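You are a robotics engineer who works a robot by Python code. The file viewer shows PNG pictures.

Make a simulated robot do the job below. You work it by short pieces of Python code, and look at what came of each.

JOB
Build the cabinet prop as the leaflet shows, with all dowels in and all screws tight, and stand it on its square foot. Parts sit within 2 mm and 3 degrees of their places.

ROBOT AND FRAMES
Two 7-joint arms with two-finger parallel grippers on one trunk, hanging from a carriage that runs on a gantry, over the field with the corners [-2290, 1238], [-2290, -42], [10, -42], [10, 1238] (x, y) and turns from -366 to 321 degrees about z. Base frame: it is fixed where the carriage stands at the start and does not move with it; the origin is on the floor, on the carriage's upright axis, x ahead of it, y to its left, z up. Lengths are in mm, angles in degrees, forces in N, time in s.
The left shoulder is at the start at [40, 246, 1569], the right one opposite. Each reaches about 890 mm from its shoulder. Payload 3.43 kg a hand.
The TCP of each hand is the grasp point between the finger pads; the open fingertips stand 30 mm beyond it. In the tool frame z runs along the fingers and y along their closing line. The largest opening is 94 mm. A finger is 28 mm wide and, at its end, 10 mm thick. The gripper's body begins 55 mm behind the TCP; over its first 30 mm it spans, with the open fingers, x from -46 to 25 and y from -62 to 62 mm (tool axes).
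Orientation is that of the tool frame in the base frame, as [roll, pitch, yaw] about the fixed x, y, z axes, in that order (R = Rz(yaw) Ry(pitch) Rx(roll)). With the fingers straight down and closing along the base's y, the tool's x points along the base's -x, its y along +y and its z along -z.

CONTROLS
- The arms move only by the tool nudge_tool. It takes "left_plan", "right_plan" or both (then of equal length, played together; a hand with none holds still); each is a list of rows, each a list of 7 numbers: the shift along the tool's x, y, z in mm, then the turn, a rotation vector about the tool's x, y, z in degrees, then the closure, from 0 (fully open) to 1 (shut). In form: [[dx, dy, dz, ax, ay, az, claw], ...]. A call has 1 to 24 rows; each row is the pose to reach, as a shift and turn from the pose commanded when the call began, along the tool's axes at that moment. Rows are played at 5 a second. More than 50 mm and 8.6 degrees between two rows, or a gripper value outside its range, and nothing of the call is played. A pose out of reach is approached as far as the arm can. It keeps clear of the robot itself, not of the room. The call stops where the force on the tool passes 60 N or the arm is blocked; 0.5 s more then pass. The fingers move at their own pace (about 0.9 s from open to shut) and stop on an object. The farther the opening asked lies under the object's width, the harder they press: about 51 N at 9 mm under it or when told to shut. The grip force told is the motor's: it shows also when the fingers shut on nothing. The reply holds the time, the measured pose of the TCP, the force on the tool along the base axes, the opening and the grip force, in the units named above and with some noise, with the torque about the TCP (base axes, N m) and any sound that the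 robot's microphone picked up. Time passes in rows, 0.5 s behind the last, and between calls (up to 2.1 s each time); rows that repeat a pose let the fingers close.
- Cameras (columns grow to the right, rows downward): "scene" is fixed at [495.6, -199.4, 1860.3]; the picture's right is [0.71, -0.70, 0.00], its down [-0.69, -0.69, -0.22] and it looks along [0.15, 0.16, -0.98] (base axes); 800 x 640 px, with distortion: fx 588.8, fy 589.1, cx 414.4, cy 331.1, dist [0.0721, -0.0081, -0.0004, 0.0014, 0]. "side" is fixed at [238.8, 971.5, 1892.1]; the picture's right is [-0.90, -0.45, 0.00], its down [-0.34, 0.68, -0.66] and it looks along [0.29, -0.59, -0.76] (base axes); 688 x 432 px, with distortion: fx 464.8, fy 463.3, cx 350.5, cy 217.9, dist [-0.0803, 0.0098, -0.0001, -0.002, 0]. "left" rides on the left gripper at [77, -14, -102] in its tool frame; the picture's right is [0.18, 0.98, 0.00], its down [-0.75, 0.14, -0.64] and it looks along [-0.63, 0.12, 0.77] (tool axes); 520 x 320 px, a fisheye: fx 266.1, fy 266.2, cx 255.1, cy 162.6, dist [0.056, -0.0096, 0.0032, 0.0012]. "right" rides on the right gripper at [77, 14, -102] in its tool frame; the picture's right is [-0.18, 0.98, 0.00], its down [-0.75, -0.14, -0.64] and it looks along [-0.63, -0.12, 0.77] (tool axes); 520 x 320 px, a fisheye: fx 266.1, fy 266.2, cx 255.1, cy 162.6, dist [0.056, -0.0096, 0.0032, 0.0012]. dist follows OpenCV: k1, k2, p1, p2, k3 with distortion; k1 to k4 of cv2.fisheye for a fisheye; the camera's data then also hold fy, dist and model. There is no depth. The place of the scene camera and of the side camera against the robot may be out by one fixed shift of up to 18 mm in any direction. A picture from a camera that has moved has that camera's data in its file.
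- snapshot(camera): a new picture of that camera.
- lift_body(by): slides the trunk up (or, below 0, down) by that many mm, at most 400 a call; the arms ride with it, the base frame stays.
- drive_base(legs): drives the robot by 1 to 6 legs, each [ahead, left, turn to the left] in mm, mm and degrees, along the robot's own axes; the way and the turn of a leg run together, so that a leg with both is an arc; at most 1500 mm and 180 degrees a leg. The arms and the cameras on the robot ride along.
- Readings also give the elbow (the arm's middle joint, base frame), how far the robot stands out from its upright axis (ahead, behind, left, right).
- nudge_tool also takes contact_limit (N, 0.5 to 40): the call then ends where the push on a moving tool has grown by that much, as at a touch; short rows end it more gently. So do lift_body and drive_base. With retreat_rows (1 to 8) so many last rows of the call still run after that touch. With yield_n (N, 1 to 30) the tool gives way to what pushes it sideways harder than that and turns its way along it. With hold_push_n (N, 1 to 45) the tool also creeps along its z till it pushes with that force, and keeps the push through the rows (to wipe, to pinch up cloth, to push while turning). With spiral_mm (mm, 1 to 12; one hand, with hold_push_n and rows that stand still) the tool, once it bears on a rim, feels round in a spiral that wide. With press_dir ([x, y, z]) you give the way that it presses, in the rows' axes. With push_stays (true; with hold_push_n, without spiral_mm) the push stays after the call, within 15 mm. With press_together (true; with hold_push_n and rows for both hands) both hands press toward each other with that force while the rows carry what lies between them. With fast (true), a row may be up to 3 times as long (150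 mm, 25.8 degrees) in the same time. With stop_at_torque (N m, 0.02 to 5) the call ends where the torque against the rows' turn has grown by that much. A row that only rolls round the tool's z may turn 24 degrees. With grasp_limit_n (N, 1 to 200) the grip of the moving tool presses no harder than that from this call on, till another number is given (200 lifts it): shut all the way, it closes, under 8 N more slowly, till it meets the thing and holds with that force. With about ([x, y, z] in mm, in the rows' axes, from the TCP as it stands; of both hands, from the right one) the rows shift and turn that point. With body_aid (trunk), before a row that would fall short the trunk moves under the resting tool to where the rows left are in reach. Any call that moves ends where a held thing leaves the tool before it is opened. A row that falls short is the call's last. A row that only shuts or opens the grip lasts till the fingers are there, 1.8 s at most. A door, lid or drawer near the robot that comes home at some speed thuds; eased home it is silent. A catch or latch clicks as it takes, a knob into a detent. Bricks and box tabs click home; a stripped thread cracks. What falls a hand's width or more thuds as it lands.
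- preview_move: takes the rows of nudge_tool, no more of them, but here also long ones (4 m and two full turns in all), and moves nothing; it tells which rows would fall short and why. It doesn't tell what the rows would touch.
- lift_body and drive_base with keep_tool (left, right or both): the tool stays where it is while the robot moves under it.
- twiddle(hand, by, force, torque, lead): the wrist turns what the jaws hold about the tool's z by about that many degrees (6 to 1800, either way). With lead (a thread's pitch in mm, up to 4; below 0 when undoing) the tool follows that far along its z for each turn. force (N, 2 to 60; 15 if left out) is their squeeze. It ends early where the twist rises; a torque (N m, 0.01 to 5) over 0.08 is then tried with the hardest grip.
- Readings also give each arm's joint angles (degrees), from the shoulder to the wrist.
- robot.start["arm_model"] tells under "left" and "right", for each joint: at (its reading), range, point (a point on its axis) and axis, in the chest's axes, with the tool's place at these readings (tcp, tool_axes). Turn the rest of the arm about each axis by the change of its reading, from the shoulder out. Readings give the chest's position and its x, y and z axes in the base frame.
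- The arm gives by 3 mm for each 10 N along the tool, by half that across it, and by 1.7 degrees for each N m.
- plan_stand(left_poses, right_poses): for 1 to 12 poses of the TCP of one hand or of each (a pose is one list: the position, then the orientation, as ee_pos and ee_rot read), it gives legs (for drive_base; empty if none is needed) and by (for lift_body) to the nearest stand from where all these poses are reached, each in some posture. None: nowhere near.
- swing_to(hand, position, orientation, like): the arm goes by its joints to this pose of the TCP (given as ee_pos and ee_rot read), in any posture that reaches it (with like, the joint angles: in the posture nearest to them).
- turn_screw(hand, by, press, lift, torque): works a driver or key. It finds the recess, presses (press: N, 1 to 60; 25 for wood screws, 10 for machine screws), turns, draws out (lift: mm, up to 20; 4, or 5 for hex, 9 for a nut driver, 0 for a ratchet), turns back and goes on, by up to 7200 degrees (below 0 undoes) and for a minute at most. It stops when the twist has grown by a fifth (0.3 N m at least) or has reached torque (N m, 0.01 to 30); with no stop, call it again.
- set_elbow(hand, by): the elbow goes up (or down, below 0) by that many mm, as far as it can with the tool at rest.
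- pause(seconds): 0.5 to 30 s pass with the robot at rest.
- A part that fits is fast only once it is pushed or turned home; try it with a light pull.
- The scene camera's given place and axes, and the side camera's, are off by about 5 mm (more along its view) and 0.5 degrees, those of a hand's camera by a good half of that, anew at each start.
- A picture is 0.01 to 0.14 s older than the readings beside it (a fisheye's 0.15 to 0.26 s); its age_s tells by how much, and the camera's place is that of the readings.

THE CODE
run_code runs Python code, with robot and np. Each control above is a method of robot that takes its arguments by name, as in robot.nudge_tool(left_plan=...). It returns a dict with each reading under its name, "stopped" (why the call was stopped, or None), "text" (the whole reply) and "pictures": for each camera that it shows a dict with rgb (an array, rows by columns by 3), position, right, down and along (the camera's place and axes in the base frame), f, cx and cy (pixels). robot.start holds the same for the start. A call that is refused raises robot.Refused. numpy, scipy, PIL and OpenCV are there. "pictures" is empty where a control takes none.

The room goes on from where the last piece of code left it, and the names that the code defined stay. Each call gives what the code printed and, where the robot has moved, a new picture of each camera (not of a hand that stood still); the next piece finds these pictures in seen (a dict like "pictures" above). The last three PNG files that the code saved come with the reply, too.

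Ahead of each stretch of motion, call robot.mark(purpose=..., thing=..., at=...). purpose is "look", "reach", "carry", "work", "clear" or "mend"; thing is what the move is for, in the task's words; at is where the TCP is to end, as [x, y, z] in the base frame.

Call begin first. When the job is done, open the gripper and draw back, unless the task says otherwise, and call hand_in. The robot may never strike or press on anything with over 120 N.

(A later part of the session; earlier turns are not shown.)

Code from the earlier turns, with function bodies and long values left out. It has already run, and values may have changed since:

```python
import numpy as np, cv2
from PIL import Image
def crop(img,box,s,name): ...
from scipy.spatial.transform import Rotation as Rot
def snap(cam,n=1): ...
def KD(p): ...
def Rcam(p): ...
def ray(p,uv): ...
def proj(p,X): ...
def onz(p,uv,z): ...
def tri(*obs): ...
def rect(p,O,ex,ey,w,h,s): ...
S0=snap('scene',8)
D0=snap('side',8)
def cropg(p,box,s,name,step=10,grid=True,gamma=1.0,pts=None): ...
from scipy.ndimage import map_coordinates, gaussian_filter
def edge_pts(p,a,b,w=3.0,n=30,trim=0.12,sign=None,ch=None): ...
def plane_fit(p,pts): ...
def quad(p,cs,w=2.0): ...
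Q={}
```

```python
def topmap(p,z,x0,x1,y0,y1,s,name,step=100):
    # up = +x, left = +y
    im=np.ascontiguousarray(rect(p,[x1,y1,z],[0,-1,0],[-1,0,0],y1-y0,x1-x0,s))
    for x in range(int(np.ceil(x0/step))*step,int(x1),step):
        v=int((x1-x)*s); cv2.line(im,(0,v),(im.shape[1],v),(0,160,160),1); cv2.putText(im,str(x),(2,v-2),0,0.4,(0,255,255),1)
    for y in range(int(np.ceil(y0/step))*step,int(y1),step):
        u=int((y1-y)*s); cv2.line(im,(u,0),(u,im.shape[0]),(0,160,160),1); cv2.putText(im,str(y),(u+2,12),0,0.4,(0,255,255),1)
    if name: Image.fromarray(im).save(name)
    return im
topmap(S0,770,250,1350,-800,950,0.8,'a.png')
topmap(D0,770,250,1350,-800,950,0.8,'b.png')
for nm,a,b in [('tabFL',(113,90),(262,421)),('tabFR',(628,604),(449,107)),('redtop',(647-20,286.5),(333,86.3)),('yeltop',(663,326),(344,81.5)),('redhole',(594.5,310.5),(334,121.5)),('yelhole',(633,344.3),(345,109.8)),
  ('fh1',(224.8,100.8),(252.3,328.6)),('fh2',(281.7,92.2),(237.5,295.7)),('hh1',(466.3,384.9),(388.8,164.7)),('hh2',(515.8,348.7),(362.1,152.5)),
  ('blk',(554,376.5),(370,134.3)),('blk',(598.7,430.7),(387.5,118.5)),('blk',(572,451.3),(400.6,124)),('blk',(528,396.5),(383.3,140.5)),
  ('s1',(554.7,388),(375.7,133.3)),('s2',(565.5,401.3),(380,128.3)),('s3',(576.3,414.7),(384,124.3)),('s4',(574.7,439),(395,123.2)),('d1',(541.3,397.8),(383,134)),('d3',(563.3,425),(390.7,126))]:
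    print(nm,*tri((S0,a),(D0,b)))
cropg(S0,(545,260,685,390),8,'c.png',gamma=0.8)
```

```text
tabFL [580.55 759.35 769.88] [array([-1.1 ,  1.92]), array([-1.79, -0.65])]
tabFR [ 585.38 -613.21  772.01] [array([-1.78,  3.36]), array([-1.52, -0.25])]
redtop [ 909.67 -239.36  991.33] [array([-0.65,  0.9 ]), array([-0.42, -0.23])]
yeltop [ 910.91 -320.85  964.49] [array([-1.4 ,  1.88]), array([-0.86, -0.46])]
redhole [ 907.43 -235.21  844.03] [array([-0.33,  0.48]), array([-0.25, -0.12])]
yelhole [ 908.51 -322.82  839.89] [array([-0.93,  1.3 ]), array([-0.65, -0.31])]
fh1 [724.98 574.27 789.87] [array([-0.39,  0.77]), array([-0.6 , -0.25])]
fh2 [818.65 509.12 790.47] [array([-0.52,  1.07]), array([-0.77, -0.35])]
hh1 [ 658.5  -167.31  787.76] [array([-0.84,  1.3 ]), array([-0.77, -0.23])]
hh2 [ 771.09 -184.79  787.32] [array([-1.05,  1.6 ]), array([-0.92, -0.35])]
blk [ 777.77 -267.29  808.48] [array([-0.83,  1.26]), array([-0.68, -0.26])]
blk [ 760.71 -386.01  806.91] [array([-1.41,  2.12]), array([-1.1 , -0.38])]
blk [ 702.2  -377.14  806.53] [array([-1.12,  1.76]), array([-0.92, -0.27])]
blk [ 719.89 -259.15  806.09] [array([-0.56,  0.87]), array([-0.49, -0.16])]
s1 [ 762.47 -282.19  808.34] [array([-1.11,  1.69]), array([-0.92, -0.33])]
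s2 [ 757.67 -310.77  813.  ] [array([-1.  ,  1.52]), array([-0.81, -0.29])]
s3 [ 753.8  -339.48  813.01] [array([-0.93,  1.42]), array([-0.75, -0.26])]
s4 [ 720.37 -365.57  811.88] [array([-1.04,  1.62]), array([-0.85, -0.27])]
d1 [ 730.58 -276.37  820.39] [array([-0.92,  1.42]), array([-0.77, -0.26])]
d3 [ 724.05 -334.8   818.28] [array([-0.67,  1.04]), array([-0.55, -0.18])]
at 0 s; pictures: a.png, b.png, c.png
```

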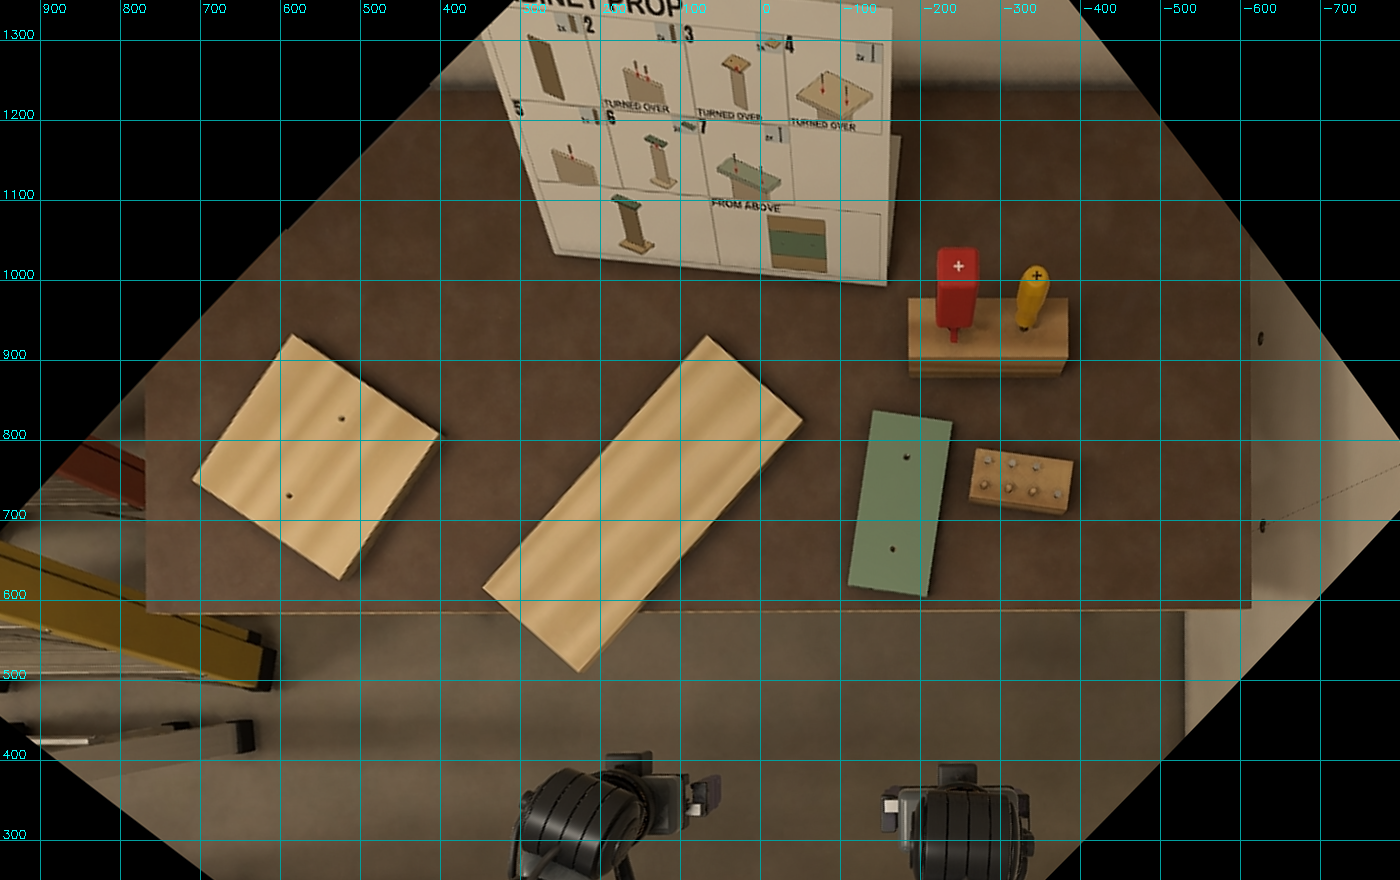

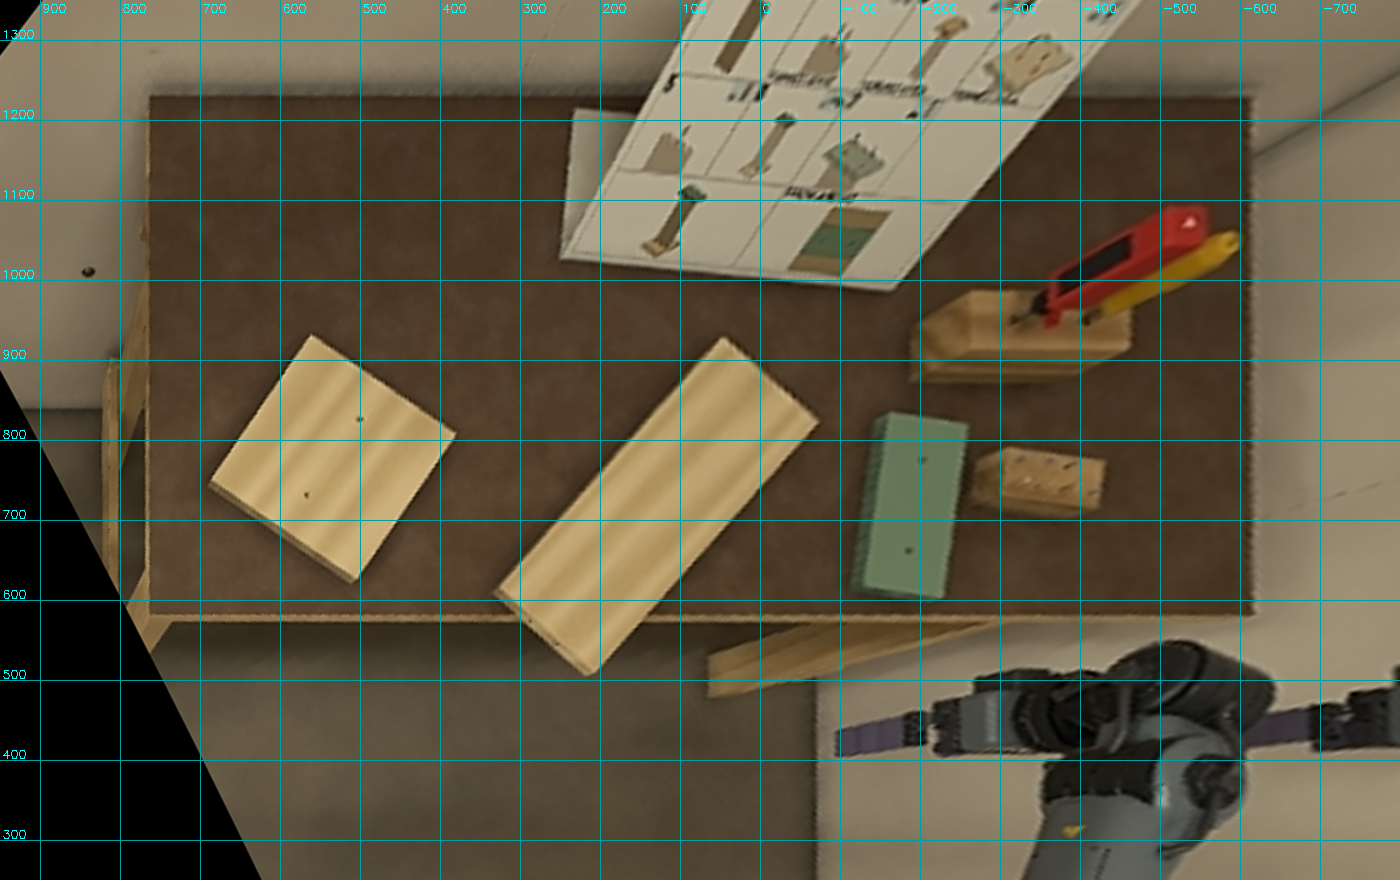

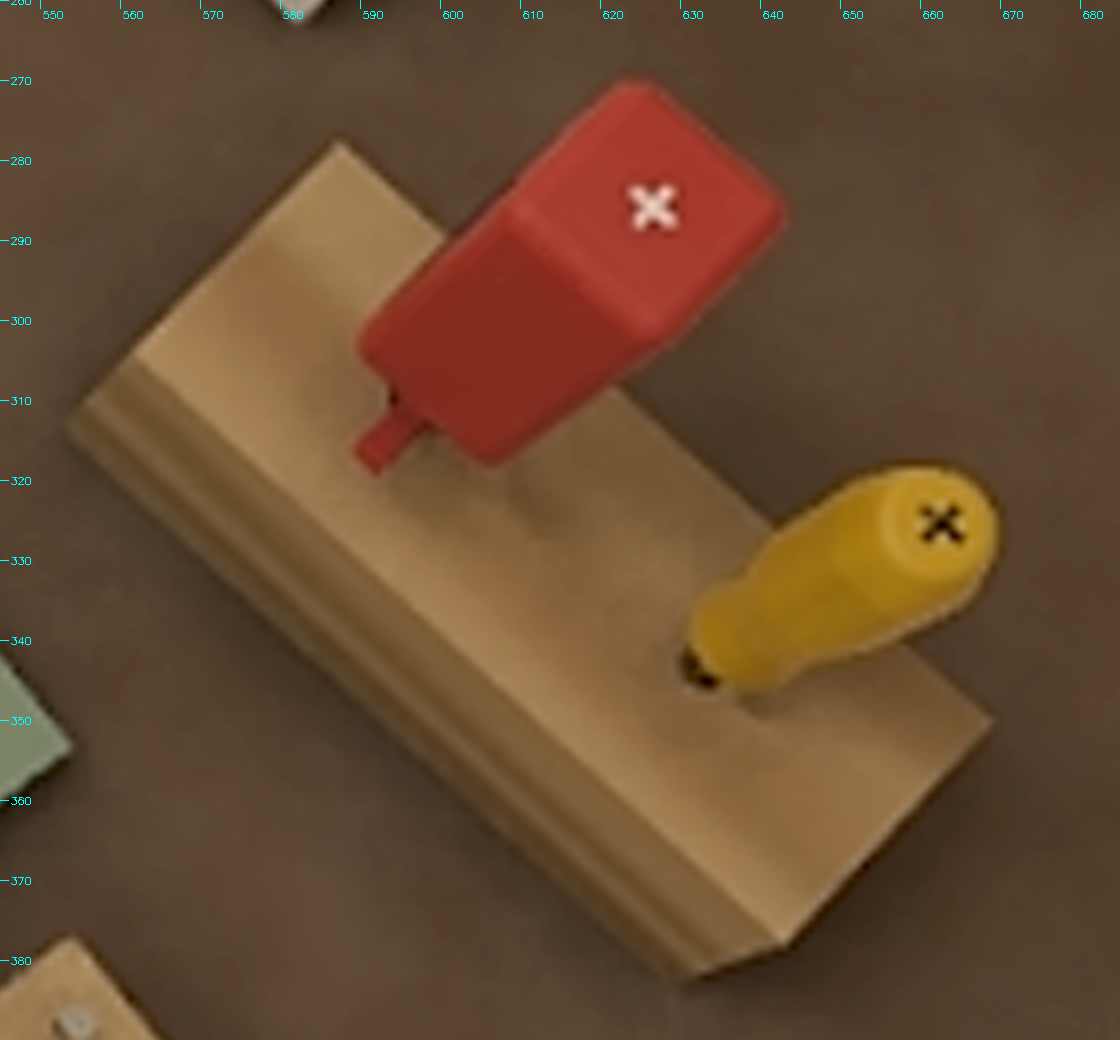

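```python
import time, os
print(os.cpu_count())
AM=robot.start['arm_model']
def rv(a,th):
    a=np.asarray(a,float);K=np.array([[0,-a[2],a[1]],[a[2],0,-a[0]],[-a[1],a[0],0]]);return np.eye(3)+np.sin(th)*K+(1-np.cos(th))*K@K
def Rz(d): return rv([0,0,1],np.radians(d))
for h in AM:
    m=AM[h]; m['_a']=np.array(m['axis'],float); m['_a']/=np.linalg.norm(m['_a'],axis=1,keepdims=True); m['_p']=np.array(m['point'],float); m['_r']=np.array(m['range']);m['_q']=np.array(m['at'])
def fk(h,q,base):
    # base=(x,y,heading,chest z)
    m=AM[h];R=Rz(base[2]);t=np.array([base[0],base[1],base[3]],float);ps=[];ax=[]
    for i in range(7):
        p=R@m['_p'][i]+t;a=R@m['_a'][i];ps.append(p);ax.append(a)
        Ri=rv(a,np.radians(q[i]-m['_q'][i]));R=Ri@R;t=Ri@(t-p)+p
    return R@np.array(m['tcp'])+t,R@np.array(m['tool_axes']).T,np.array(ps),np.array(ax)
for h in AM:
    p,R,ps,ax=fk(h,np.zeros(7),(0,0,0,0));print(h,p,'\n',R,'\n',np.c_[ps,ax])
def ik(h,P,Rt,base,q0,it=60,pull=0.15,marg=2):
    m=AM[h];lo=m['_r'][:,0]+marg;hi=m['_r'][:,1]-marg;q=np.clip(np.array(q0,float),lo,hi);mid=(lo+hi)/2;hw=(hi-lo)/2
    for k in range(it):
        p,R,ps,ax=fk(h,q,base)
        e=np.r_[(P-p)/200,Rot.from_matrix(Rt@R.T).as_rotvec()]
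        J=np.r_[np.cross(ax,p-ps).T/200,ax.T]
        u=(q-mid)/hw;g=-pull*u**5 if k<it-12 else 0*u
        act=np.ones(7)
        for _ in range(3):
            Ja=J*act;Ji=Ja.T@np.linalg.inv(Ja@Ja.T+2e-3*np.eye(6))
            dq=Ji@e+(np.diag(act)-Ji@Ja)@(g*act)
            bad=((q<=lo)&(dq<0))|((q>=hi)&(dq>0))
            if not bad.any():break
            act[bad]=0
        dq=np.degrees(dq);dq*=min(1,15/(np.abs(dq).max()+1e-9));q=np.clip(q+dq,lo,hi)
    p,R,ps,ax=fk(h,q,base)
    return q,np.linalg.norm(P-p),np.degrees(Rot.from_matrix(Rt@R.T).magnitude())
rng=np.random.default_rng(0)
def margin(h,q): r=AM[h]['_r'];return np.minimum(q-r[:,0],r[:,1]-q).min()
def iks(h,P,Rt,base,n=10):
    r=AM[h]['_r'];out=[]
    for i in range(n):
        q0=np.array([40,20,-20,70,0,-30,0.])+rng.normal(size=7)*np.array([35,25,40,25,30,50,100])
        q,ep,er=ik(h,np.array(P,float),Rt,base,q0)
        if ep<1.5 and er<1 and all(np.abs(q-o).max()>35 for o in out): out.append(q)
    return sorted(out,key=lambda q:-margin(h,q))
def frame(z,x):
    z=np.array(z,float);z/=np.linalg.norm(z);x=np.array(x,float);x=x-z*(x@z);x/=np.linalg.norm(x);return np.c_[x,np.cross(z,x),z]
def hd(a,pitch=0): a=np.radians(a);b=np.radians(pitch);return np.array([np.cos(a)*np.cos(b),np.sin(a)*np.cos(b),np.sin(b)])
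UP=np.array([0,0,1.])
def show(nm,h,P,Rt,base,n=10):
    s=iks(h,P,Rt,base,n);print(nm,h,base)
    for q in s[:3]: print('    ',q.round(0),'m',margin(h,q).round(0),'elbow',fk(h,q,base)[2][3].round(0))
    if not s: print('     none')
t=time.time()
for b in [(10,-40,0,1200),(10,-40,25,1200),(10,0,25,1100)]:
  for a in (48,25):
    show('post grasp %d'%a,'left',[545,200,779],frame(hd(a),hd(138)),b)
print(time.time()-t)
```

```text
2
left [  40.03  246.22 -889.92] 
 [[-1.  0.  0.]
 [ 0.  1. -0.]
 [-0. -0. -1.]] 
 [[  40.    173.2     0.      0.     -1.      0.  ]
 [  40.    246.2     0.      1.      0.      0.  ]
 [  39.96  246.16 -101.67   -0.     -0.      1.  ]
 [  71.31  246.23 -338.76   -0.     -1.     -0.  ]
 [  39.99  246.21 -621.8     1.     -0.     -0.  ]
 [  40.02  246.22 -699.92    0.     -1.      0.  ]
 [  40.03  246.22 -754.92   -0.      0.      1.  ]]
right [  40.   -246.2  -890.01] 
 [[-1.  0.  0.]
 [ 0.  1.  0.]
 [-0.  0. -1.]] 
 [[  40.   -173.2     0.      0.     -1.      0.  ]
 [  40.   -246.2     0.     -1.      0.     -0.  ]
 [  39.99 -246.14 -101.64    0.     -0.     -1.  ]
 [  71.27 -246.17 -338.8     0.     -1.      0.  ]
 [  40.08 -246.22 -621.88   -1.     -0.     -0.  ]
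 [  40.01 -246.2  -700.01    0.     -1.      0.  ]
 [  40.01 -246.2  -755.01    0.      0.     -1.  ]]
post grasp 48 left (10, -40, 0, 1200)
     [  7. -15. -18.  68.  70.  15. -84.] m 8.0 elbow [119. 111. 881.]
post grasp 25 left (10, -40, 0, 1200)
     [ -2.   5. -30.  85.  55.   3. -81.] m 28.0 elbow [ 63. 219. 860.]
     [  67.   22. -126.   86.  -50. -108.   96.] m 7.0 elbow [ 340.  312. 1058.]
post grasp 48 left (10, -40, 25, 1200)
     [  61.  -12. -124.   51.  -31.  -96.   69.] m 11.0 elbow [ 234.  230. 1028.]
     [  41.  -18. -119.   22.   72.  -69.  -27.] m 5.0 elbow [172. 162. 952.]
post grasp 25 left (10, -40, 25, 1200)
     [ 20.  -2. -65.  60.  59.  -6. -65.] m 21.0 elbow [ 76. 220. 888.]
post grasp 48 left (10, 0, 25, 1100)
     [  71.   -6. -121.   72.   -1. -107.   35.] m 8.0 elbow [251. 312. 977.]
     [  67.   -7. -109.   69.  -37. -108.   61.] m 7.0 elbow [245. 305. 959.]
post grasp 25 left (10, 0, 25, 1100)
     [ 16.  -4. -59.  81.  58. -11. -86.] m 19.0 elbow [ 63. 241. 782.]
     [  84.   -4. -133.   86.  -20.  -94.   63.] m 14.0 elbow [ 264.  336. 1043.]
2.252451181411743
at 0 s; pictures: none, as the robot has not moved
```

```python
DN=-UP
for b in [(10,-40,25,1300),(10,-40,10,1300)]:
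  for phi in (-30,-65,-90):
    C=np.array([660,100,1140.])
    for pit in (-20,):
        show('hold camup phi %d pit %d'%(phi,pit),'left',C-hd(phi)*60,frame(hd(phi,pit),UP),b)
        show('hold camdn phi %d pit %d'%(phi,pit),'left',C-hd(phi)*60,frame(hd(phi,pit),DN),b)
    if phi<-50:
        show('R camup phi %d'%phi,'right',C+hd(phi)*60,frame(hd(phi+180),UP),b)
        show('R camdn phi %d'%phi,'right',C+hd(phi)*60,frame(hd(phi+180),DN),b)
for th in (40,45,50,55,60):
    show('driver','right',[909,-239,960],frame(DN,[-1,0,0]),(10,-42,th,1150))
```

```text
hold camup phi -30 pit -20 left (10, -40, 25, 1300)
     [  63.   23.  -65.   93.  -29.  -19. -109.] m 46.0 elbow [ 164.  421. 1167.]
hold camdn phi -30 pit -20 left (10, -40, 25, 1300)
     [ 73.  26. -79.  94. -22. -17.  80.] m 49.0 elbow [ 169.  437. 1212.]
     [ 42.   6. -31.  91. -48. -33.  47.] m 29.0 elbow [ 158.  324. 1068.]
hold camup phi -65 pit -20 left (10, -40, 25, 1300)
     [  85.   16.  -91.   59.  -26.   42. -113.] m 39.0 elbow [ 218.  397. 1270.]
hold camdn phi -65 pit -20 left (10, -40, 25, 1300)
     [ 83.  15. -87.  58. -31.  41.  62.] m 38.0 elbow [ 219.  394. 1263.]
R camup phi -65 right (10, -40, 25, 1300)
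     [  75.   43.  -88.   56.   -6.   76. -110.] m 39.0 elbow [ 475. -322. 1231.]
     [  75.   38. -102.   48.   45.   77.  -68.] m 38.0 elbow [ 477. -296. 1220.]
R camdn phi -65 right (10, -40, 25, 1300)
     [ 75.  43. -92.  56.   5.  76.  79.] m 39.0 elbow [ 475. -322. 1231.]
     [ 75.  38. -78.  48. -45.  77.  38.] m 38.0 elbow [ 481. -295. 1234.]
hold camup phi -90 pit -20 left (10, -40, 25, 1300)
     none
hold camdn phi -90 pit -20 left (10, -40, 25, 1300)
     none
R camup phi -90 right (10, -40, 25, 1300)
     [  54.   58.  -63.   89.  -10.   37. -113.] m 55.0 elbow [ 423. -418. 1190.]
R camdn phi -90 right (10, -40, 25, 1300)
     [ 65.  60. -81.  89.   4.  37.  75.] m 55.0 elbow [ 432. -420. 1221.]
     [ 35.  40. -18.  84. -52.  27.  42.] m 32.0 elbow [ 399. -362. 1099.]
hold camup phi -30 pit -20 left (10, -40, 10, 1300)
     [  57.   44.  -59.  108.  -27.  -25. -103.] m 36.0 elbow [ 195.  461. 1169.]
     [  90.   47. -102.  109.   -8.  -22.  -87.] m 35.0 elbow [ 215.  478. 1291.]
hold camdn phi -30 pit -20 left (10, -40, 10, 1300)
     [ 53.  42. -54. 108. -29. -26.  75.] m 36.0 elbow [ 193.  454. 1155.]
     [ 32.  18. -16. 106. -52. -38.  53.] m 32.0 elbow [ 184.  337. 1039.]
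hold camup phi -65 pit -20 left (10, -40, 10, 1300)
     [  75.   41.  -75.   79.  -34.   30. -117.] m 50.0 elbow [ 237.  452. 1237.]
hold camdn phi -65 pit -20 left (10, -40, 10, 1300)
     [ 63.  35. -50.  75. -55.  21.  49.] m 29.0 elbow [ 243.  426. 1186.]
R camup phi -65 right (10, -40, 10, 1300)
     none
R camdn phi -65 right (10, -40, 10, 1300)
     none
hold camup phi -90 pit -20 left (10, -40, 10, 1300)
     [  91.   22. -109.   43.  -14.   77. -113.] m 38.0 elbow [ 311.  362. 1293.]
     [  84.   -5.   55.    7.   55. -107.   29.] m 5.0 elbow [ 342.  266. 1284.]
     [  76.   -1.   81.    6.  -54. -106.  128.] m 4.0 elbow [ 328.  292. 1223.]
hold camdn phi -90 pit -20 left (10, -40, 10, 1300)
     [  90.   19. -105.   37.  -33.   78.   51.] m 35.0 elbow [ 319.  345. 1293.]
     [  76.   -1.   82.    7.  -54. -107.  -52.] m 5.0 elbow [ 328.  290. 1222.]
     [  85.   -4.   56.    6.   54. -106. -151.] m 4.0 elbow [ 341.  269. 1286.]
R camup phi -90 right (10, -40, 10, 1300)
     [  63.   32.  -64.   70.  -26.   41. -124.] m 48.0 elbow [ 390. -380. 1173.]
R camdn phi -90 right (10, -40, 10, 1300)
     [ 66.  33. -71.  71. -18.  42.  62.] m 56.0 elbow [ 393. -386. 1186.]
     [ 55.  23. -38.  64. -55.  32.  35.] m 29.0 elbow [ 383. -339. 1135.]
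driver right (10, -42, 40, 1150)
     none
driver right (10, -42, 45, 1150)
     [  75.   47.    9.   20.   13. -100.  -15.] m 15.0 elbow [ 551. -205. 1120.]
driver right (10, -42, 50, 1150)
     [  71.   57.   23.   20.  -34. -101.   24.] m 14.0 elbow [ 559. -222. 1120.]
     [  73.   52.    7.   20.   34. -101.  -36.] m 14.0 elbow [ 563. -186. 1119.]
driver right (10, -42, 55, 1150)
     [  66.   63.   31.   20.  -45. -103.   32.] m 12.0 elbow [ 567. -217. 1118.]
     [-57. 122. -19.  32. -31.  72. 146.] m 9.0 elbow [ 566. -185. 1218.]
     [ -59.  120.  -37.   28.   38.   74. -155.] m 7.0 elbow [ 565. -208. 1205.]
driver right (10, -42, 60, 1150)
     [-48. 117. -26.  34. -36.  70. 140.] m 18.0 elbow [ 572. -176. 1224.]
     [  62.   64.   14.   23.   49. -106.  -52.] m 9.0 elbow [ 579. -163. 1109.]
     [  41.   60.   47.   43.   -6. -111.   -4.] m 4.0 elbow [ 565. -183. 1052.]
at 0 s; pictures: none, as the robot has not moved
```

```python
def best(h,P,Rt,base,seeds):
    b=(-9,None)
    for q0 in seeds:
        q,ep,er=ik(h,np.array(P,float),Rt,base,q0,it=40)
        if ep<1.5 and er<1 and margin(h,q)>b[0]: b=(margin(h,q),q)
    return b
SD_down=[[60,30,-30,50,0,-90,0],[80,40,-70,60,40,-100,30],[80,20,-10,40,0,-100,0]]
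SD_up=[[75,30,-80,60,-20,30,-110]]
SD_hz=[[20,10,-20,80,0,0,90],[20,10,-20,80,0,0,-90],[80,20,-80,60,0,0,90],[80,20,-80,60,0,0,-90],[80,20,-80,60,0,0,0]]
def standA(C,phi,base):
    C=np.array(C,float);w=hd(phi);n=hd(phi+90);o={}
    at=lambda z:np.r_[C,z]
    o['Lh']=best('left',at(1150)-w*62,frame(w,UP),base,SD_up)[0]
    o['Rh']=best('right',at(1145)+w*62,frame(-w,UP),base,SD_up)[0]
    o['Rd']=best('right',[727,-305,835],frame(DN,[-1,0,0]),base,SD_down)[0]
    o['Ri']=best('right',at(1255)-w*21,frame(DN,-n),base,SD_down)[0]
    o['Lp']=best('left',[545,530,779],frame(hd(5),hd(95)),base,SD_hz)[0]
    o['Lf']=best('left',at(1230)-n*88,frame(n,hd(phi+180)),base,SD_hz)[0]
    o['Lf2']=best('left',at(1230)-n*88,frame(n,hd(phi)),base,SD_hz)[0]
    return {k:int(v) for k,v in o.items()}
t=time.time()
for th,phi in ((15,-80),(25,-70),(25,-85)):
  for C in ((640,100),(640,180)):
    for zs in (1200,1280):
        print(th,phi,C,zs,standA(C,phi,(10,-20,th,zs)))
print(time.time()-t)
for C in ((640,100),(640,180),(640,250)):
  for phi in (-70,-85):
    n=hd(phi+90)
    show('Lfoot at driver pick %s %d'%(C,phi),'left',np.r_[C,1194]-n*88,frame(n,hd(phi+180)),(10,-42,47,1150))
```

```text
15 -80 (640, 100) 1200 {'Lh': 51, 'Rh': 63, 'Rd': 12, 'Ri': -9, 'Lp': 51, 'Lf': 24, 'Lf2': 22}
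15 -80 (640, 100) 1280 {'Lh': 50, 'Rh': 61, 'Rd': 26, 'Ri': -9, 'Lp': 33, 'Lf': 23, 'Lf2': 23}
15 -80 (640, 180) 1200 {'Lh': 44, 'Rh': 57, 'Rd': 12, 'Ri': -9, 'Lp': 51, 'Lf': 24, 'Lf2': 24}
15 -80 (640, 180) 1280 {'Lh': 42, 'Rh': 55, 'Rd': 26, 'Ri': -9, 'Lp': 33, 'Lf': 23, 'Lf2': 24}
25 -70 (640, 100) 1200 {'Lh': 41, 'Rh': 51, 'Rd': 7, 'Ri': -9, 'Lp': 46, 'Lf': 19, 'Lf2': 17}
25 -70 (640, 100) 1280 {'Lh': 40, 'Rh': 49, 'Rd': 20, 'Ri': -9, 'Lp': -9, 'Lf': 19, 'Lf2': 18}
25 -70 (640, 180) 1200 {'Lh': 44, 'Rh': 56, 'Rd': 7, 'Ri': -9, 'Lp': 46, 'Lf': 25, 'Lf2': 24}
25 -70 (640, 180) 1280 {'Lh': 42, 'Rh': 54, 'Rd': 20, 'Ri': -9, 'Lp': -9, 'Lf': 25, 'Lf2': 24}
25 -85 (640, 100) 1200 {'Lh': 25, 'Rh': 49, 'Rd': 7, 'Ri': -9, 'Lp': 46, 'Lf': 34, 'Lf2': 33}
25 -85 (640, 100) 1280 {'Lh': 17, 'Rh': 52, 'Rd': 20, 'Ri': -9, 'Lp': -9, 'Lf': 34, 'Lf2': 32}
25 -85 (640, 180) 1200 {'Lh': -9, 'Rh': 53, 'Rd': 7, 'Ri': -9, 'Lp': 46, 'Lf': 29, 'Lf2': 29}
25 -85 (640, 180) 1280 {'Lh': -9, 'Rh': 57, 'Rd': 20, 'Ri': -9, 'Lp': -9, 'Lf': 30, 'Lf2': 30}
11.102338552474976
Lfoot at driver pick (640, 100) -70 left (10, -42, 47, 1150)
     [ 84. -19. -84.  88.  23. -78. -32.] m 4.0 elbow [ 170.  285. 1120.]
Lfoot at driver pick (640, 100) -85 left (10, -42, 47, 1150)
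     [ 87.  -7. -80.  96.  -7. -61.  -4.] m 16.0 elbow [ 135.  351. 1137.]
     [ 69. -12. -70.  96.   9. -60. -40.] m 11.0 elbow [ 138.  314. 1041.]
Lfoot at driver pick (640, 180) -70 left (10, -42, 47, 1150)
     [ 89.  -7. -81.  93.  -6. -73.  -3.] m 16.0 elbow [ 136.  350. 1147.]
     [ 77. -10. -78.  92.  24. -71. -40.] m 13.0 elbow [ 142.  329. 1085.]
Lfoot at driver pick (640, 180) -85 left (10, -42, 47, 1150)
     [ 64.  -5. -61.  98.  -2. -54. -38.] m 18.0 elbow [ 108.  344. 1019.]
Lfoot at driver pick (640, 250) -70 left (10, -42, 47, 1150)
     [106.   0. -93.  93. -28. -61.  35.] m 23.0 elbow [ 102.  373. 1242.]
     [ 69.  -5. -69.  93.  20. -64. -48.] m 18.0 elbow [ 117.  347. 1043.]
Lfoot at driver pick (640, 250) -85 left (10, -42, 47, 1150)
     [ 65.   2. -55.  96. -11. -47. -33.] m 25.0 elbow [  83.  374. 1020.]
at 0 s; pictures: none, as the robot has not moved
```

```python
def standA(C,phi,base):
    C=np.array(C,float);w=hd(phi);n=hd(phi+90);o={}
    at=lambda z:np.r_[C,z]
    o['Lh']=best('left',at(1150)-w*62,frame(w,UP),base,SD_up)[0]
    o['Rh']=best('right',at(1145)+w*62,frame(-w,UP),base,SD_up)[0]
    o['Rd']=best('right',[729,-290,835],frame(DN,[-1,0,0]),base,SD_down)[0]
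    o['Ri']=best('right',at(1255)+w*21,frame(DN,-n),base,SD_down)[0]
    o['Ri2']=best('right',at(1255)-w*21,frame(DN,-n),base,SD_down)[0]
    o['Lf']=best('left',at(1230)-n*88,frame(n,hd(phi+180)),base,SD_hz)[0]
    o['Rs']=best('right',[762,-282,1000],frame(DN,[-1,0,0]),base,SD_down)[0]
    o['Rs2']=best('right',at(1440)-w*57,frame(DN,-n),base,SD_down)[0]
    return {k:int(v) for k,v in o.items()}
for th,phi in ((25,-70),(35,-60)):
  for C in ((640,100),(640,180)):
    for zs in (1350,1400,1450,1550,1620):
        print(th,phi,C,zs,standA(C,phi,(10,-42,th,zs)))
```

```text
25 -70 (640, 100) 1350 {'Lh': 37, 'Rh': 48, 'Rd': 33, 'Ri': -9, 'Ri2': -9, 'Lf': 20, 'Rs': 9, 'Rs2': -9}
25 -70 (640, 100) 1400 {'Lh': 33, 'Rh': 45, 'Rd': 29, 'Ri': -9, 'Ri2': -9, 'Lf': 20, 'Rs': 17, 'Rs2': -9}
25 -70 (640, 100) 1450 {'Lh': 24, 'Rh': 41, 'Rd': -9, 'Ri': -9, 'Ri2': -9, 'Lf': 17, 'Rs': 26, 'Rs2': -9}
25 -70 (640, 100) 1550 {'Lh': -9, 'Rh': -9, 'Rd': -9, 'Ri': -9, 'Ri2': 2, 'Lf': 13, 'Rs': -9, 'Rs2': -9}
25 -70 (640, 100) 1620 {'Lh': -9, 'Rh': -9, 'Rd': -9, 'Ri': 9, 'Ri2': 10, 'Lf': 11, 'Rs': -9, 'Rs2': -9}
25 -70 (640, 180) 1350 {'Lh': 37, 'Rh': 51, 'Rd': 33, 'Ri': -9, 'Ri2': 4, 'Lf': 26, 'Rs': 9, 'Rs2': -9}
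25 -70 (640, 180) 1400 {'Lh': 24, 'Rh': 48, 'Rd': 29, 'Ri': 2, 'Ri2': 6, 'Lf': 24, 'Rs': 17, 'Rs2': -9}
25 -70 (640, 180) 1450 {'Lh': -9, 'Rh': 37, 'Rd': -9, 'Ri': -9, 'Ri2': -9, 'Lf': 21, 'Rs': 26, 'Rs2': 3}
25 -70 (640, 180) 1550 {'Lh': -9, 'Rh': -9, 'Rd': -9, 'Ri': 8, 'Ri2': 8, 'Lf': 24, 'Rs': -9, 'Rs2': 5}
25 -70 (640, 180) 1620 {'Lh': -9, 'Rh': -9, 'Rd': -9, 'Ri': 11, 'Ri2': 8, 'Lf': 21, 'Rs': -9, 'Rs2': 3}
35 -60 (640, 100) 1350 {'Lh': 27, 'Rh': 37, 'Rd': 29, 'Ri': -9, 'Ri2': -9, 'Lf': 7, 'Rs': 5, 'Rs2': -9}
35 -60 (640, 100) 1400 {'Lh': 24, 'Rh': 34, 'Rd': 39, 'Ri': -9, 'Ri2': -9, 'Lf': 5, 'Rs': 12, 'Rs2': -9}
35 -60 (640, 100) 1450 {'Lh': 16, 'Rh': 30, 'Rd': 25, 'Ri': -9, 'Ri2': -9, 'Lf': 2, 'Rs': 21, 'Rs2': -9}
35 -60 (640, 100) 1550 {'Lh': -9, 'Rh': -9, 'Rd': -9, 'Ri': -9, 'Ri2': -9, 'Lf': -9, 'Rs': 34, 'Rs2': -9}
35 -60 (640, 100) 1620 {'Lh': -9, 'Rh': -9, 'Rd': -9, 'Ri': 4, 'Ri2': 5, 'Lf': -9, 'Rs': -9, 'Rs2': -9}
35 -60 (640, 180) 1350 {'Lh': 28, 'Rh': 40, 'Rd': 29, 'Ri': -9, 'Ri2': -9, 'Lf': 17, 'Rs': 5, 'Rs2': -9}
35 -60 (640, 180) 1400 {'Lh': 22, 'Rh': 37, 'Rd': 39, 'Ri': -9, 'Ri2': -9, 'Lf': 15, 'Rs': 12, 'Rs2': -9}
35 -60 (640, 180) 1450 {'Lh': -9, 'Rh': 32, 'Rd': 25, 'Ri': -9, 'Ri2': -9, 'Lf': 12, 'Rs': 21, 'Rs2': -9}
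35 -60 (640, 180) 1550 {'Lh': -9, 'Rh': -9, 'Rd': -9, 'Ri': 2, 'Ri2': 2, 'Lf': 7, 'Rs': 34, 'Rs2': -9}
35 -60 (640, 180) 1620 {'Lh': -9, 'Rh': -9, 'Rd': -9, 'Ri': 10, 'Ri2': 11, 'Lf': 2, 'Rs': -9, 'Rs2': -9}
at 0 s; pictures: none, as the robot has not moved
```

```python
from scipy.optimize import brentq
def all_ik(h,P,Rt,base,naz=72):
    # analytic sweep; returns list of joint vectors
    sg=1 if h=='left' else -1
    Rb=Rz(base[2]);Pl=Rb.T@(np.array(P,float)-[base[0],base[1],base[3]]);R=Rb.T@Rt
    S=np.array([40,246.2*sg,0]);z=R[:,2];W6=Pl-190*z;out=[]
    q6s=np.radians(np.linspace(-115,115,116))
    for q7 in np.radians(np.linspace(-170,170,naz)):
        # frame of link6 (zero-pose axes)
        R6=R@np.diag([-1,1,-1.])@rv([0,0,sg],-q7)
        def geo(q6,br):
            c,s=np.cos(q6),np.sin(q6)
            ex=R6[:,0]*c[:,None]-R6[:,2]*s[:,None];ez=R6[:,0]*s[:,None]+R6[:,2]*c[:,None]
            W5=W6+78.1*ez;d=S-W5;fz=d-ex*(d*ex).sum(1)[:,None];fz/=np.linalg.norm(fz,axis=1,keepdims=True);fz=fz*br
            E=W5+283.1*fz+31.3*ex
            return np.linalg.norm(E-S,axis=1)-340.24,ex,ez,fz,E
        for br in (1,-1):
            g=geo(q6s,br)[0]
            for i in np.where(g[:-1]*g[1:]<0)[0]:
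                q6=q6s[i]+(q6s[1]-q6s[0])*g[i]/(g[i]-g[i+1]);gg,ex,ez,fz,E=[a[0] for a in geo(np.array([q6]),br)]
                if abs(gg)>3: continue
                R4=np.c_[ex,np.cross(fz,ex),fz];q5=sg*np.arctan2(np.cross(fz,ez)@ex,fz@ez)
                e=R4.T@(E-S);q4=-(np.arctan2(e[0],-e[2])-np.arctan2(31.3,338.8))
                R3=R4@rv([0,-1,0],-q4)
                a,b,c=Rot.from_matrix(R3).as_euler('YXZ')
                for (a,b,c) in ((a,b,c),(a+np.pi,np.pi-b,c+np.pi)):
                    q=np.degrees([-a,sg*b,sg*c,q4,q5,q6,q7]);q=(q+180)%360-180
                    if margin(h,q)>0: out.append(q)
    return out
s=all_ik('right',[640,100,1440],frame(DN,[-1,0,0]),(10,-42,25,1620));print(len(s))
for q in s[:3]: print(q,fk('right',q,(10,-42,25,1620))[0])
s=all_ik('left',[640,100,1140],frame(hd(-50),UP),(10,-42,25,1320));print(len(s))
for q in s[:3]: print(q,fk('left',q,(10,-42,25,1320))[0])
def bm(h,P,Rt,base,naz=36):
    s=all_ik(h,P,Rt,base,naz)
    if not s: return -1,None
    q=max(s,key=lambda q:margin(h,q));return margin(h,q),q
for az in (0,20):
  print('az',az)
  for dz in (60,20,0,-40,-100,-200):
    row=[]
    for r in (500,560,600,630,660,680,695):
        m,q=bm('right',np.array([40,-246,dz-190])+hd(az)*r,frame(DN,-hd(az)),(0,0,0,0))
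        row.append('%3d(%4d,%4d)'%(m,q[4],q[5]) if q is not None else '      --      ')
    print(dz,*row)
```

```text
3
[ 111.22    6.98 -122.97   54.8   -77.59   34.38  160.42] [ 639.95   99.98 1440.01]
[ 114.29    6.07 -129.82   58.15  -70.94   39.63  165.21] [ 639.95   99.98 1440.01]
[ 116.92    5.07 -135.54   61.    -64.36   43.58  170.  ] [ 639.95   99.99 1440.01]
23
[  42.4   -10.81   -6.66   59.48  -63.94   -8.82 -170.  ] [ 639.94   99.95 1140.05]
[  43.07   -6.93  -14.12   61.1   -59.83   -3.24 -165.21] [ 639.94   99.96 1140.04]
[  44.08   -3.28  -21.12   62.69  -55.41    1.63 -160.42] [ 639.95   99.96 1140.03]
az 0
60   3( -80,  28)   4( -62,  44)   4( -68,  49)   0( -81,  58)       --         4(  38,-110)  10(  16,-104)
20   6( -58,  34)   8( -63,  38)  10( -69,  42)   6( -73,  49)       --         7(  39,-107)  11(  16,-103)
0   7( -58,  31)  10( -63,  35)  12( -69,  39)   9( -73,  45)   2(  61,-112)   8(  39,-106)  13(  16,-101)
-40   9( -58,  26)  12( -63,  30)  15( -68,  33)  10(  73,  39)   9(  61,-105)  13(  39,-101)  17(  16, -97)
-100   9( -55,  20)  14( -60,  25)  17( -66,  28)  13( -70,  34)  15(  50, -99)  19(  27, -95)  11(  -5, -88)
-200  21( -62,   6)  18( -65,  11)  16( -58,  26)  25( -58, -85)  24( -16, -87)       --             --      
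az 20
60  17( -57,  40)  17( -62,  44)  15( -68,  49)   7( -72,  58)       --         4( -38,-110)   4( -16,-104)
20  19( -58,  34)  19( -63,  38)  14( -69,  42)  10( -73,  49)   0(  61,-114)   4( -39,-107)   4( -16,-103)
0  20( -58,  31)  20( -63,  35)  14( -69,  39)  10( -73,  45)   2( -61,-112)   5( -39,-106)   4( -16,-101)
-40  20( -58,  26)  20( -63,  30)  15( -68,  33)  10( -73,  39)   6( -61,-105)   6( -39,-101)   5( -16, -97)
-100  18( -55,  20)  20( -60,  25)  17( -66,  28)  12( -70,  34)   9( -59, -89)   7( -37, -89)   4(  -5, -87)
-200  21( -62,   6)  18( -65,  11)  17( -58,  26)  12( -65, -69)   8( -26, -84)       --             --
at 0 s; pictures: none, as the robot has not moved
```

```python
def E2R(e): return Rot.from_euler('xyz',e,degrees=True).as_matrix()
def R2E(R): return Rot.from_matrix(R).as_euler('xyz',degrees=True).tolist()
def rows_from(P0,R0,poses):
    return [list(map(float,np.r_[R0.T@(np.array(P)-P0),np.degrees(Rot.from_matrix(R0.T@R).as_rotvec()),c])) for P,R,c in poses]
st=robot.start
Pr=np.array(st['right_ee_pos']);Rr=E2R(st['right_ee_rot'])
def rel(P,R,base,cur=(0,0,0,1570)):
    Rb=Rz(cur[2]-base[2]);return Rb@(np.array(P,float)-[base[0],base[1],base[3]])+[cur[0],cur[1],cur[3]],Rb@R
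b=(10,-42,24,1390)
Rp=frame(DN,[-1,0,0])
way=[([729,-290,838],Rp),([729,-290,900],Rp),([700,-150,1200],Rp),([640,100,1260],Rp),([640,100,1216],Rp)]
r=robot.preview_move(right_plan=rows_from(Pr,Rr,[rel(P,R,b)+(0,) for P,R in way]))
print(r.keys());print(r['text'])
r=robot.plan_stand(right_poses=[[909,-239,955,180,0,180],[909,-239,1040,180,0,180]]);print(r)
```

```text
dict_keys(['stopped', 'text', 'right hand would fall short', 'pictures'])
right hand would fall short: row 3, 4, 5 (row 3: the arm would meet the robot's body; short by 202.0 mm and 0.0 degrees; another posture of the arm reaches the last pose; with body_aid the robot looks for a place from which the rows are in reach)
{'stopped': None, 'text': 'legs: None\nby: None', 'legs': None, 'by': None, 'pictures': {}}
at 0 s; pictures: scene, side
```

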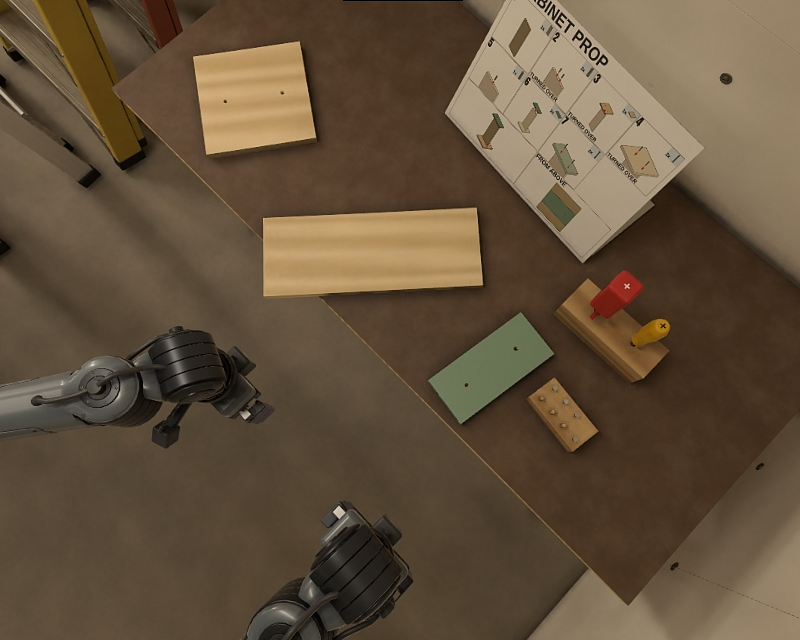

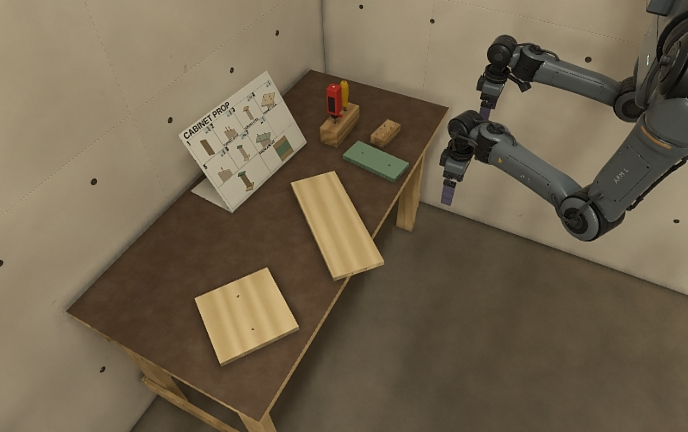

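```python
for x in (740,780,820,860,880,900):
    r=robot.plan_stand(right_poses=[[x,-239,955,180,0,180]]);print(x,r['text'].replace('\n','; '))
for p in ([909,-239,955,180,0,-130],[909,-239,955,180,0,90],[909,-239,955,180,0,0]):
    r=robot.plan_stand(right_poses=[p]);print(p,r['text'].replace('\n','; '))
    r=robot.plan_stand(left_poses=[p]);print('L',p,r['text'].replace('\n','; '))
Pl=np.array(st['left_ee_pos']);Rl=E2R(st['left_ee_rot'])
def pv(way,b):
    r=robot.preview_move(right_plan=rows_from(Pr,Rr,[rel(P,R,b)+(0,) for P,R in way]),left_plan=rows_from(Pl,Rl,[([350,350,1000],Rl,0)]*len(way)))
    return r['text']
for yaw in (0,60,-60,100):
  Rq=Rz(yaw)@Rp
  way=[([729,-290,838],Rp),([729,-290,900],Rp),([700,-150,1200],Rq),([640,100,1260],Rq),([640,100,1216],Rq)]
  print(yaw,pv(way,b))
for b2 in [(10,-42,48,1150),(10,-42,55,1150),(10,-42,48,1250)]:
  way=[([800,-239,1040],Rp),([909,-239,1040],Rp),([909,-239,955],Rp)]
  print(b2,pv(way,b2))
```

```text
740 legs: [[10.0, -39.0, 0.0], [0.0, 0.0, 30.0]]; by: -400.0
780 legs: [[10.0, -39.0, 0.0], [0.0, 0.0, 60.0]]; by: -300.0
820 legs: [[10.0, -39.0, 0.0], [0.0, 0.0, 60.0]]; by: -400.0
860 legs: [[10.0, -39.0, 0.0], [0.0, 0.0, 60.0]]; by: -400.0
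880 legs: [[10.0, -39.0, 0.0], [0.0, 0.0, 60.0]]; by: -400.0
900 legs: [[10.0, -39.0, 0.0], [0.0, 0.0, 60.0]]; by: -400.0
[909, -239, 955, 180, 0, -130] legs: None; by: None
L [909, -239, 955, 180, 0, -130] legs: None; by: None
[909, -239, 955, 180, 0, 90] legs: None; by: None
L [909, -239, 955, 180, 0, 90] legs: None; by: None
[909, -239, 955, 180, 0, 0] legs: None; by: None
L [909, -239, 955, 180, 0, 0] legs: None; by: None
0 right hand would fall short: row 3, 4, 5 (row 3: the arm would meet the robot's body; short by 202.0 mm and 0.0 degrees; another posture of the arm reaches the last pose; with body_aid the robot looks for a place from which the rows are in reach)
60 right hand would fall short: row 3, 4, 5 (row 3: the arm would meet the robot's body; short by 255.0 mm and 46.0 degrees; another posture of the arm reaches the last pose; with body_aid the robot looks for a place from which the rows are in reach)
-60 right hand would fall short: row 3, 4, 5 (row 3: joint 6 at its end (1 is at the shoulder); short by 142.0 mm and 25.0 degrees; another posture of the arm reaches the last pose; with body_aid the robot looks for a place from which the rows are in reach)
100 right hand would fall short: row 3, 4, 5 (row 3: joint 6 at its end (1 is at the shoulder); short by 142.0 mm and 43.0 degrees; another posture of the arm reaches the last pose; with body_aid the robot looks for a place from which the rows are in reach)
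(10, -42, 48, 1150) right hand would fall short: row 1, 2, 3 (row 1: the arm would meet the robot's body; short by 593.0 mm and 47.0 degrees; another posture of the arm reaches the last pose; with body_aid the robot looks for a place from which the rows are in reach)
(10, -42, 55, 1150) right hand would fall short: row 1, 2, 3 (row 1: the arm would meet the robot's body; short by 631.0 mm and 54.0 degrees; another posture of the arm reaches the last pose; with body_aid the robot looks for a place from which the rows are in reach)
(10, -42, 48, 1250) right hand would fall short: row 1, 2, 3 (row 1: the arm would meet the robot's body; short by 532.0 mm and 47.0 degrees; another posture of the arm reaches the last pose; with body_aid the robot looks for a place from which the rows are in reach)
at 0 s; pictures: scene, side
```

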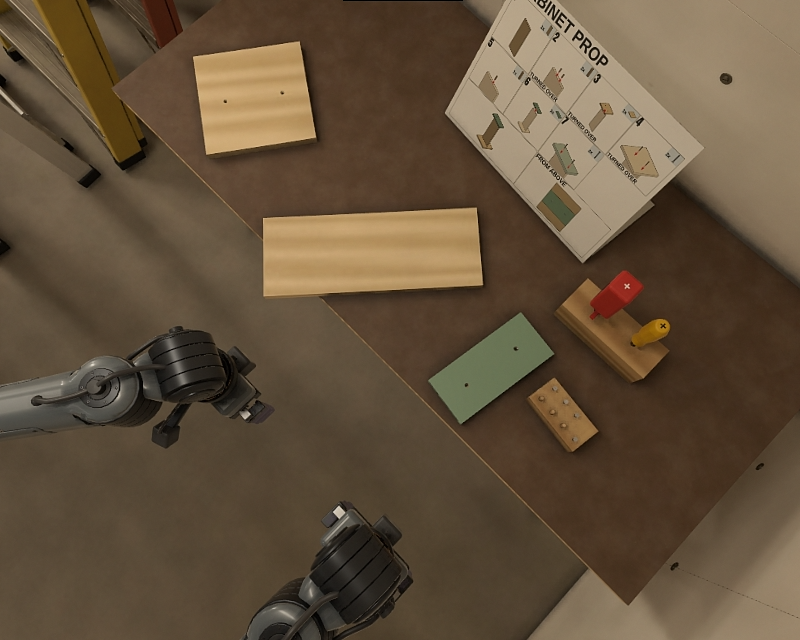

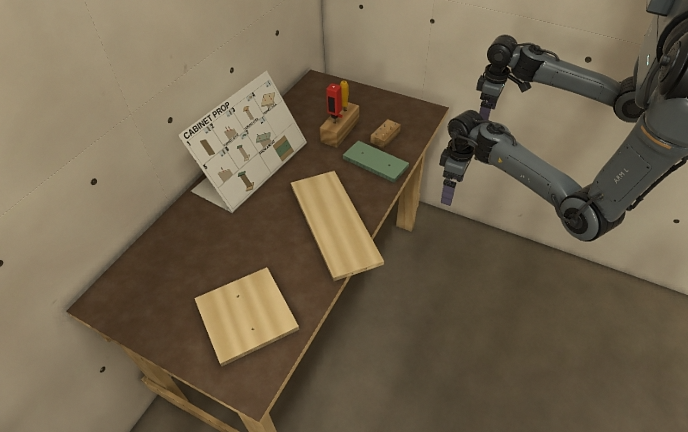

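```python
def pvs(way):
    # way given relative to right shoulder at present stand
    S=np.array([40,-246,1570.])
    r=robot.preview_move(right_plan=rows_from(Pr,Rr,[(S+np.array(P),R,0) for P,R in way]),left_plan=rows_from(Pl,Rl,[([350,350,1000],Rl,0)]*len(way)))
    return r['text'].replace('with body_aid the robot looks for a place from which the rows are in reach','').replace('right hand would fall short','SHORT')
def wp(r,az,dz): return hd(az)*r+[0,0,dz-190]
print('stretched')
for az in (0,15):
 for r in (640,665,680,692):
  for yaw in (0,-60,60):
    Rq=Rz(az+yaw)@Rp
    way=[(wp(500,az,-350),Rp),(wp(min(r,660),az,-200),Rq)]+[(wp(r,az,dz),Rq) for dz in (-100,-50,-20,0,20,50)]
    print(az,r,yaw,pvs(way))
```

```text
stretched
0 640 0 SHORT: row 4 (row 4: the arm would meet the robot's body; short by 36.0 mm and 0.0 degrees; another posture of the arm reaches the last pose; )
0 640 -60 SHORT: row 5, 6, 7, 8 (row 5: joint 6 at its end (1 is at the shoulder); short by 12.0 mm and 1.0 degrees; the last pose is in reach with the trunk moved by 50.0 mm; )
0 640 60 SHORT: row 5, 6, 7, 8 (row 5: joint 6 at its end (1 is at the shoulder); short by 12.0 mm and 1.0 degrees; another posture of the arm reaches the last pose; )
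0 665 0 every row is in reach
0 665 -60 SHORT: row 8 (row 8: joint 6 at its end (1 is at the shoulder); short by 21.0 mm and 0.0 degrees; the last pose is in reach with the trunk moved by -50.0 mm; )
0 665 60 SHORT: row 8 (row 8: joint 6 at its end (1 is at the shoulder); short by 21.0 mm and 0.0 degrees; another posture of the arm reaches the last pose; )
0 680 0 every row is in reach
0 680 -60 every row is in reach
0 680 60 every row is in reach
0 692 0 every row is in reach
0 692 -60 every row is in reach
0 692 60 every row is in reach
15 640 0 SHORT: row 4 (row 4: the arm would meet the robot's body; short by 37.0 mm and 0.0 degrees; another posture of the arm reaches the last pose; )
15 640 -60 SHORT: row 5, 6, 7, 8 (row 5: joint 6 at its end (1 is at the shoulder); short by 16.0 mm and 0.0 degrees; the last pose is in reach with the trunk moved by 50.0 mm; )
15 640 60 SHORT: row 5, 6, 7, 8 (row 5: joint 6 at its end (1 is at the shoulder); short by 12.0 mm and 1.0 degrees; another posture of the arm reaches the last pose; )
15 665 0 every row is in reach
15 665 -60 SHORT: row 8 (row 8: joint 6 at its end (1 is at the shoulder); short by 21.0 mm and 0.0 degrees; another posture of the arm reaches the last pose; )
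15 665 60 every row is in reach
15 680 0 every row is in reach
15 680 -60 every row is in reach
15 680 60 every row is in reach
15 692 0 every row is in reach
15 692 -60 every row is in reach
15 692 60 every row is in reach
at 0 s; pictures: scene, side
```

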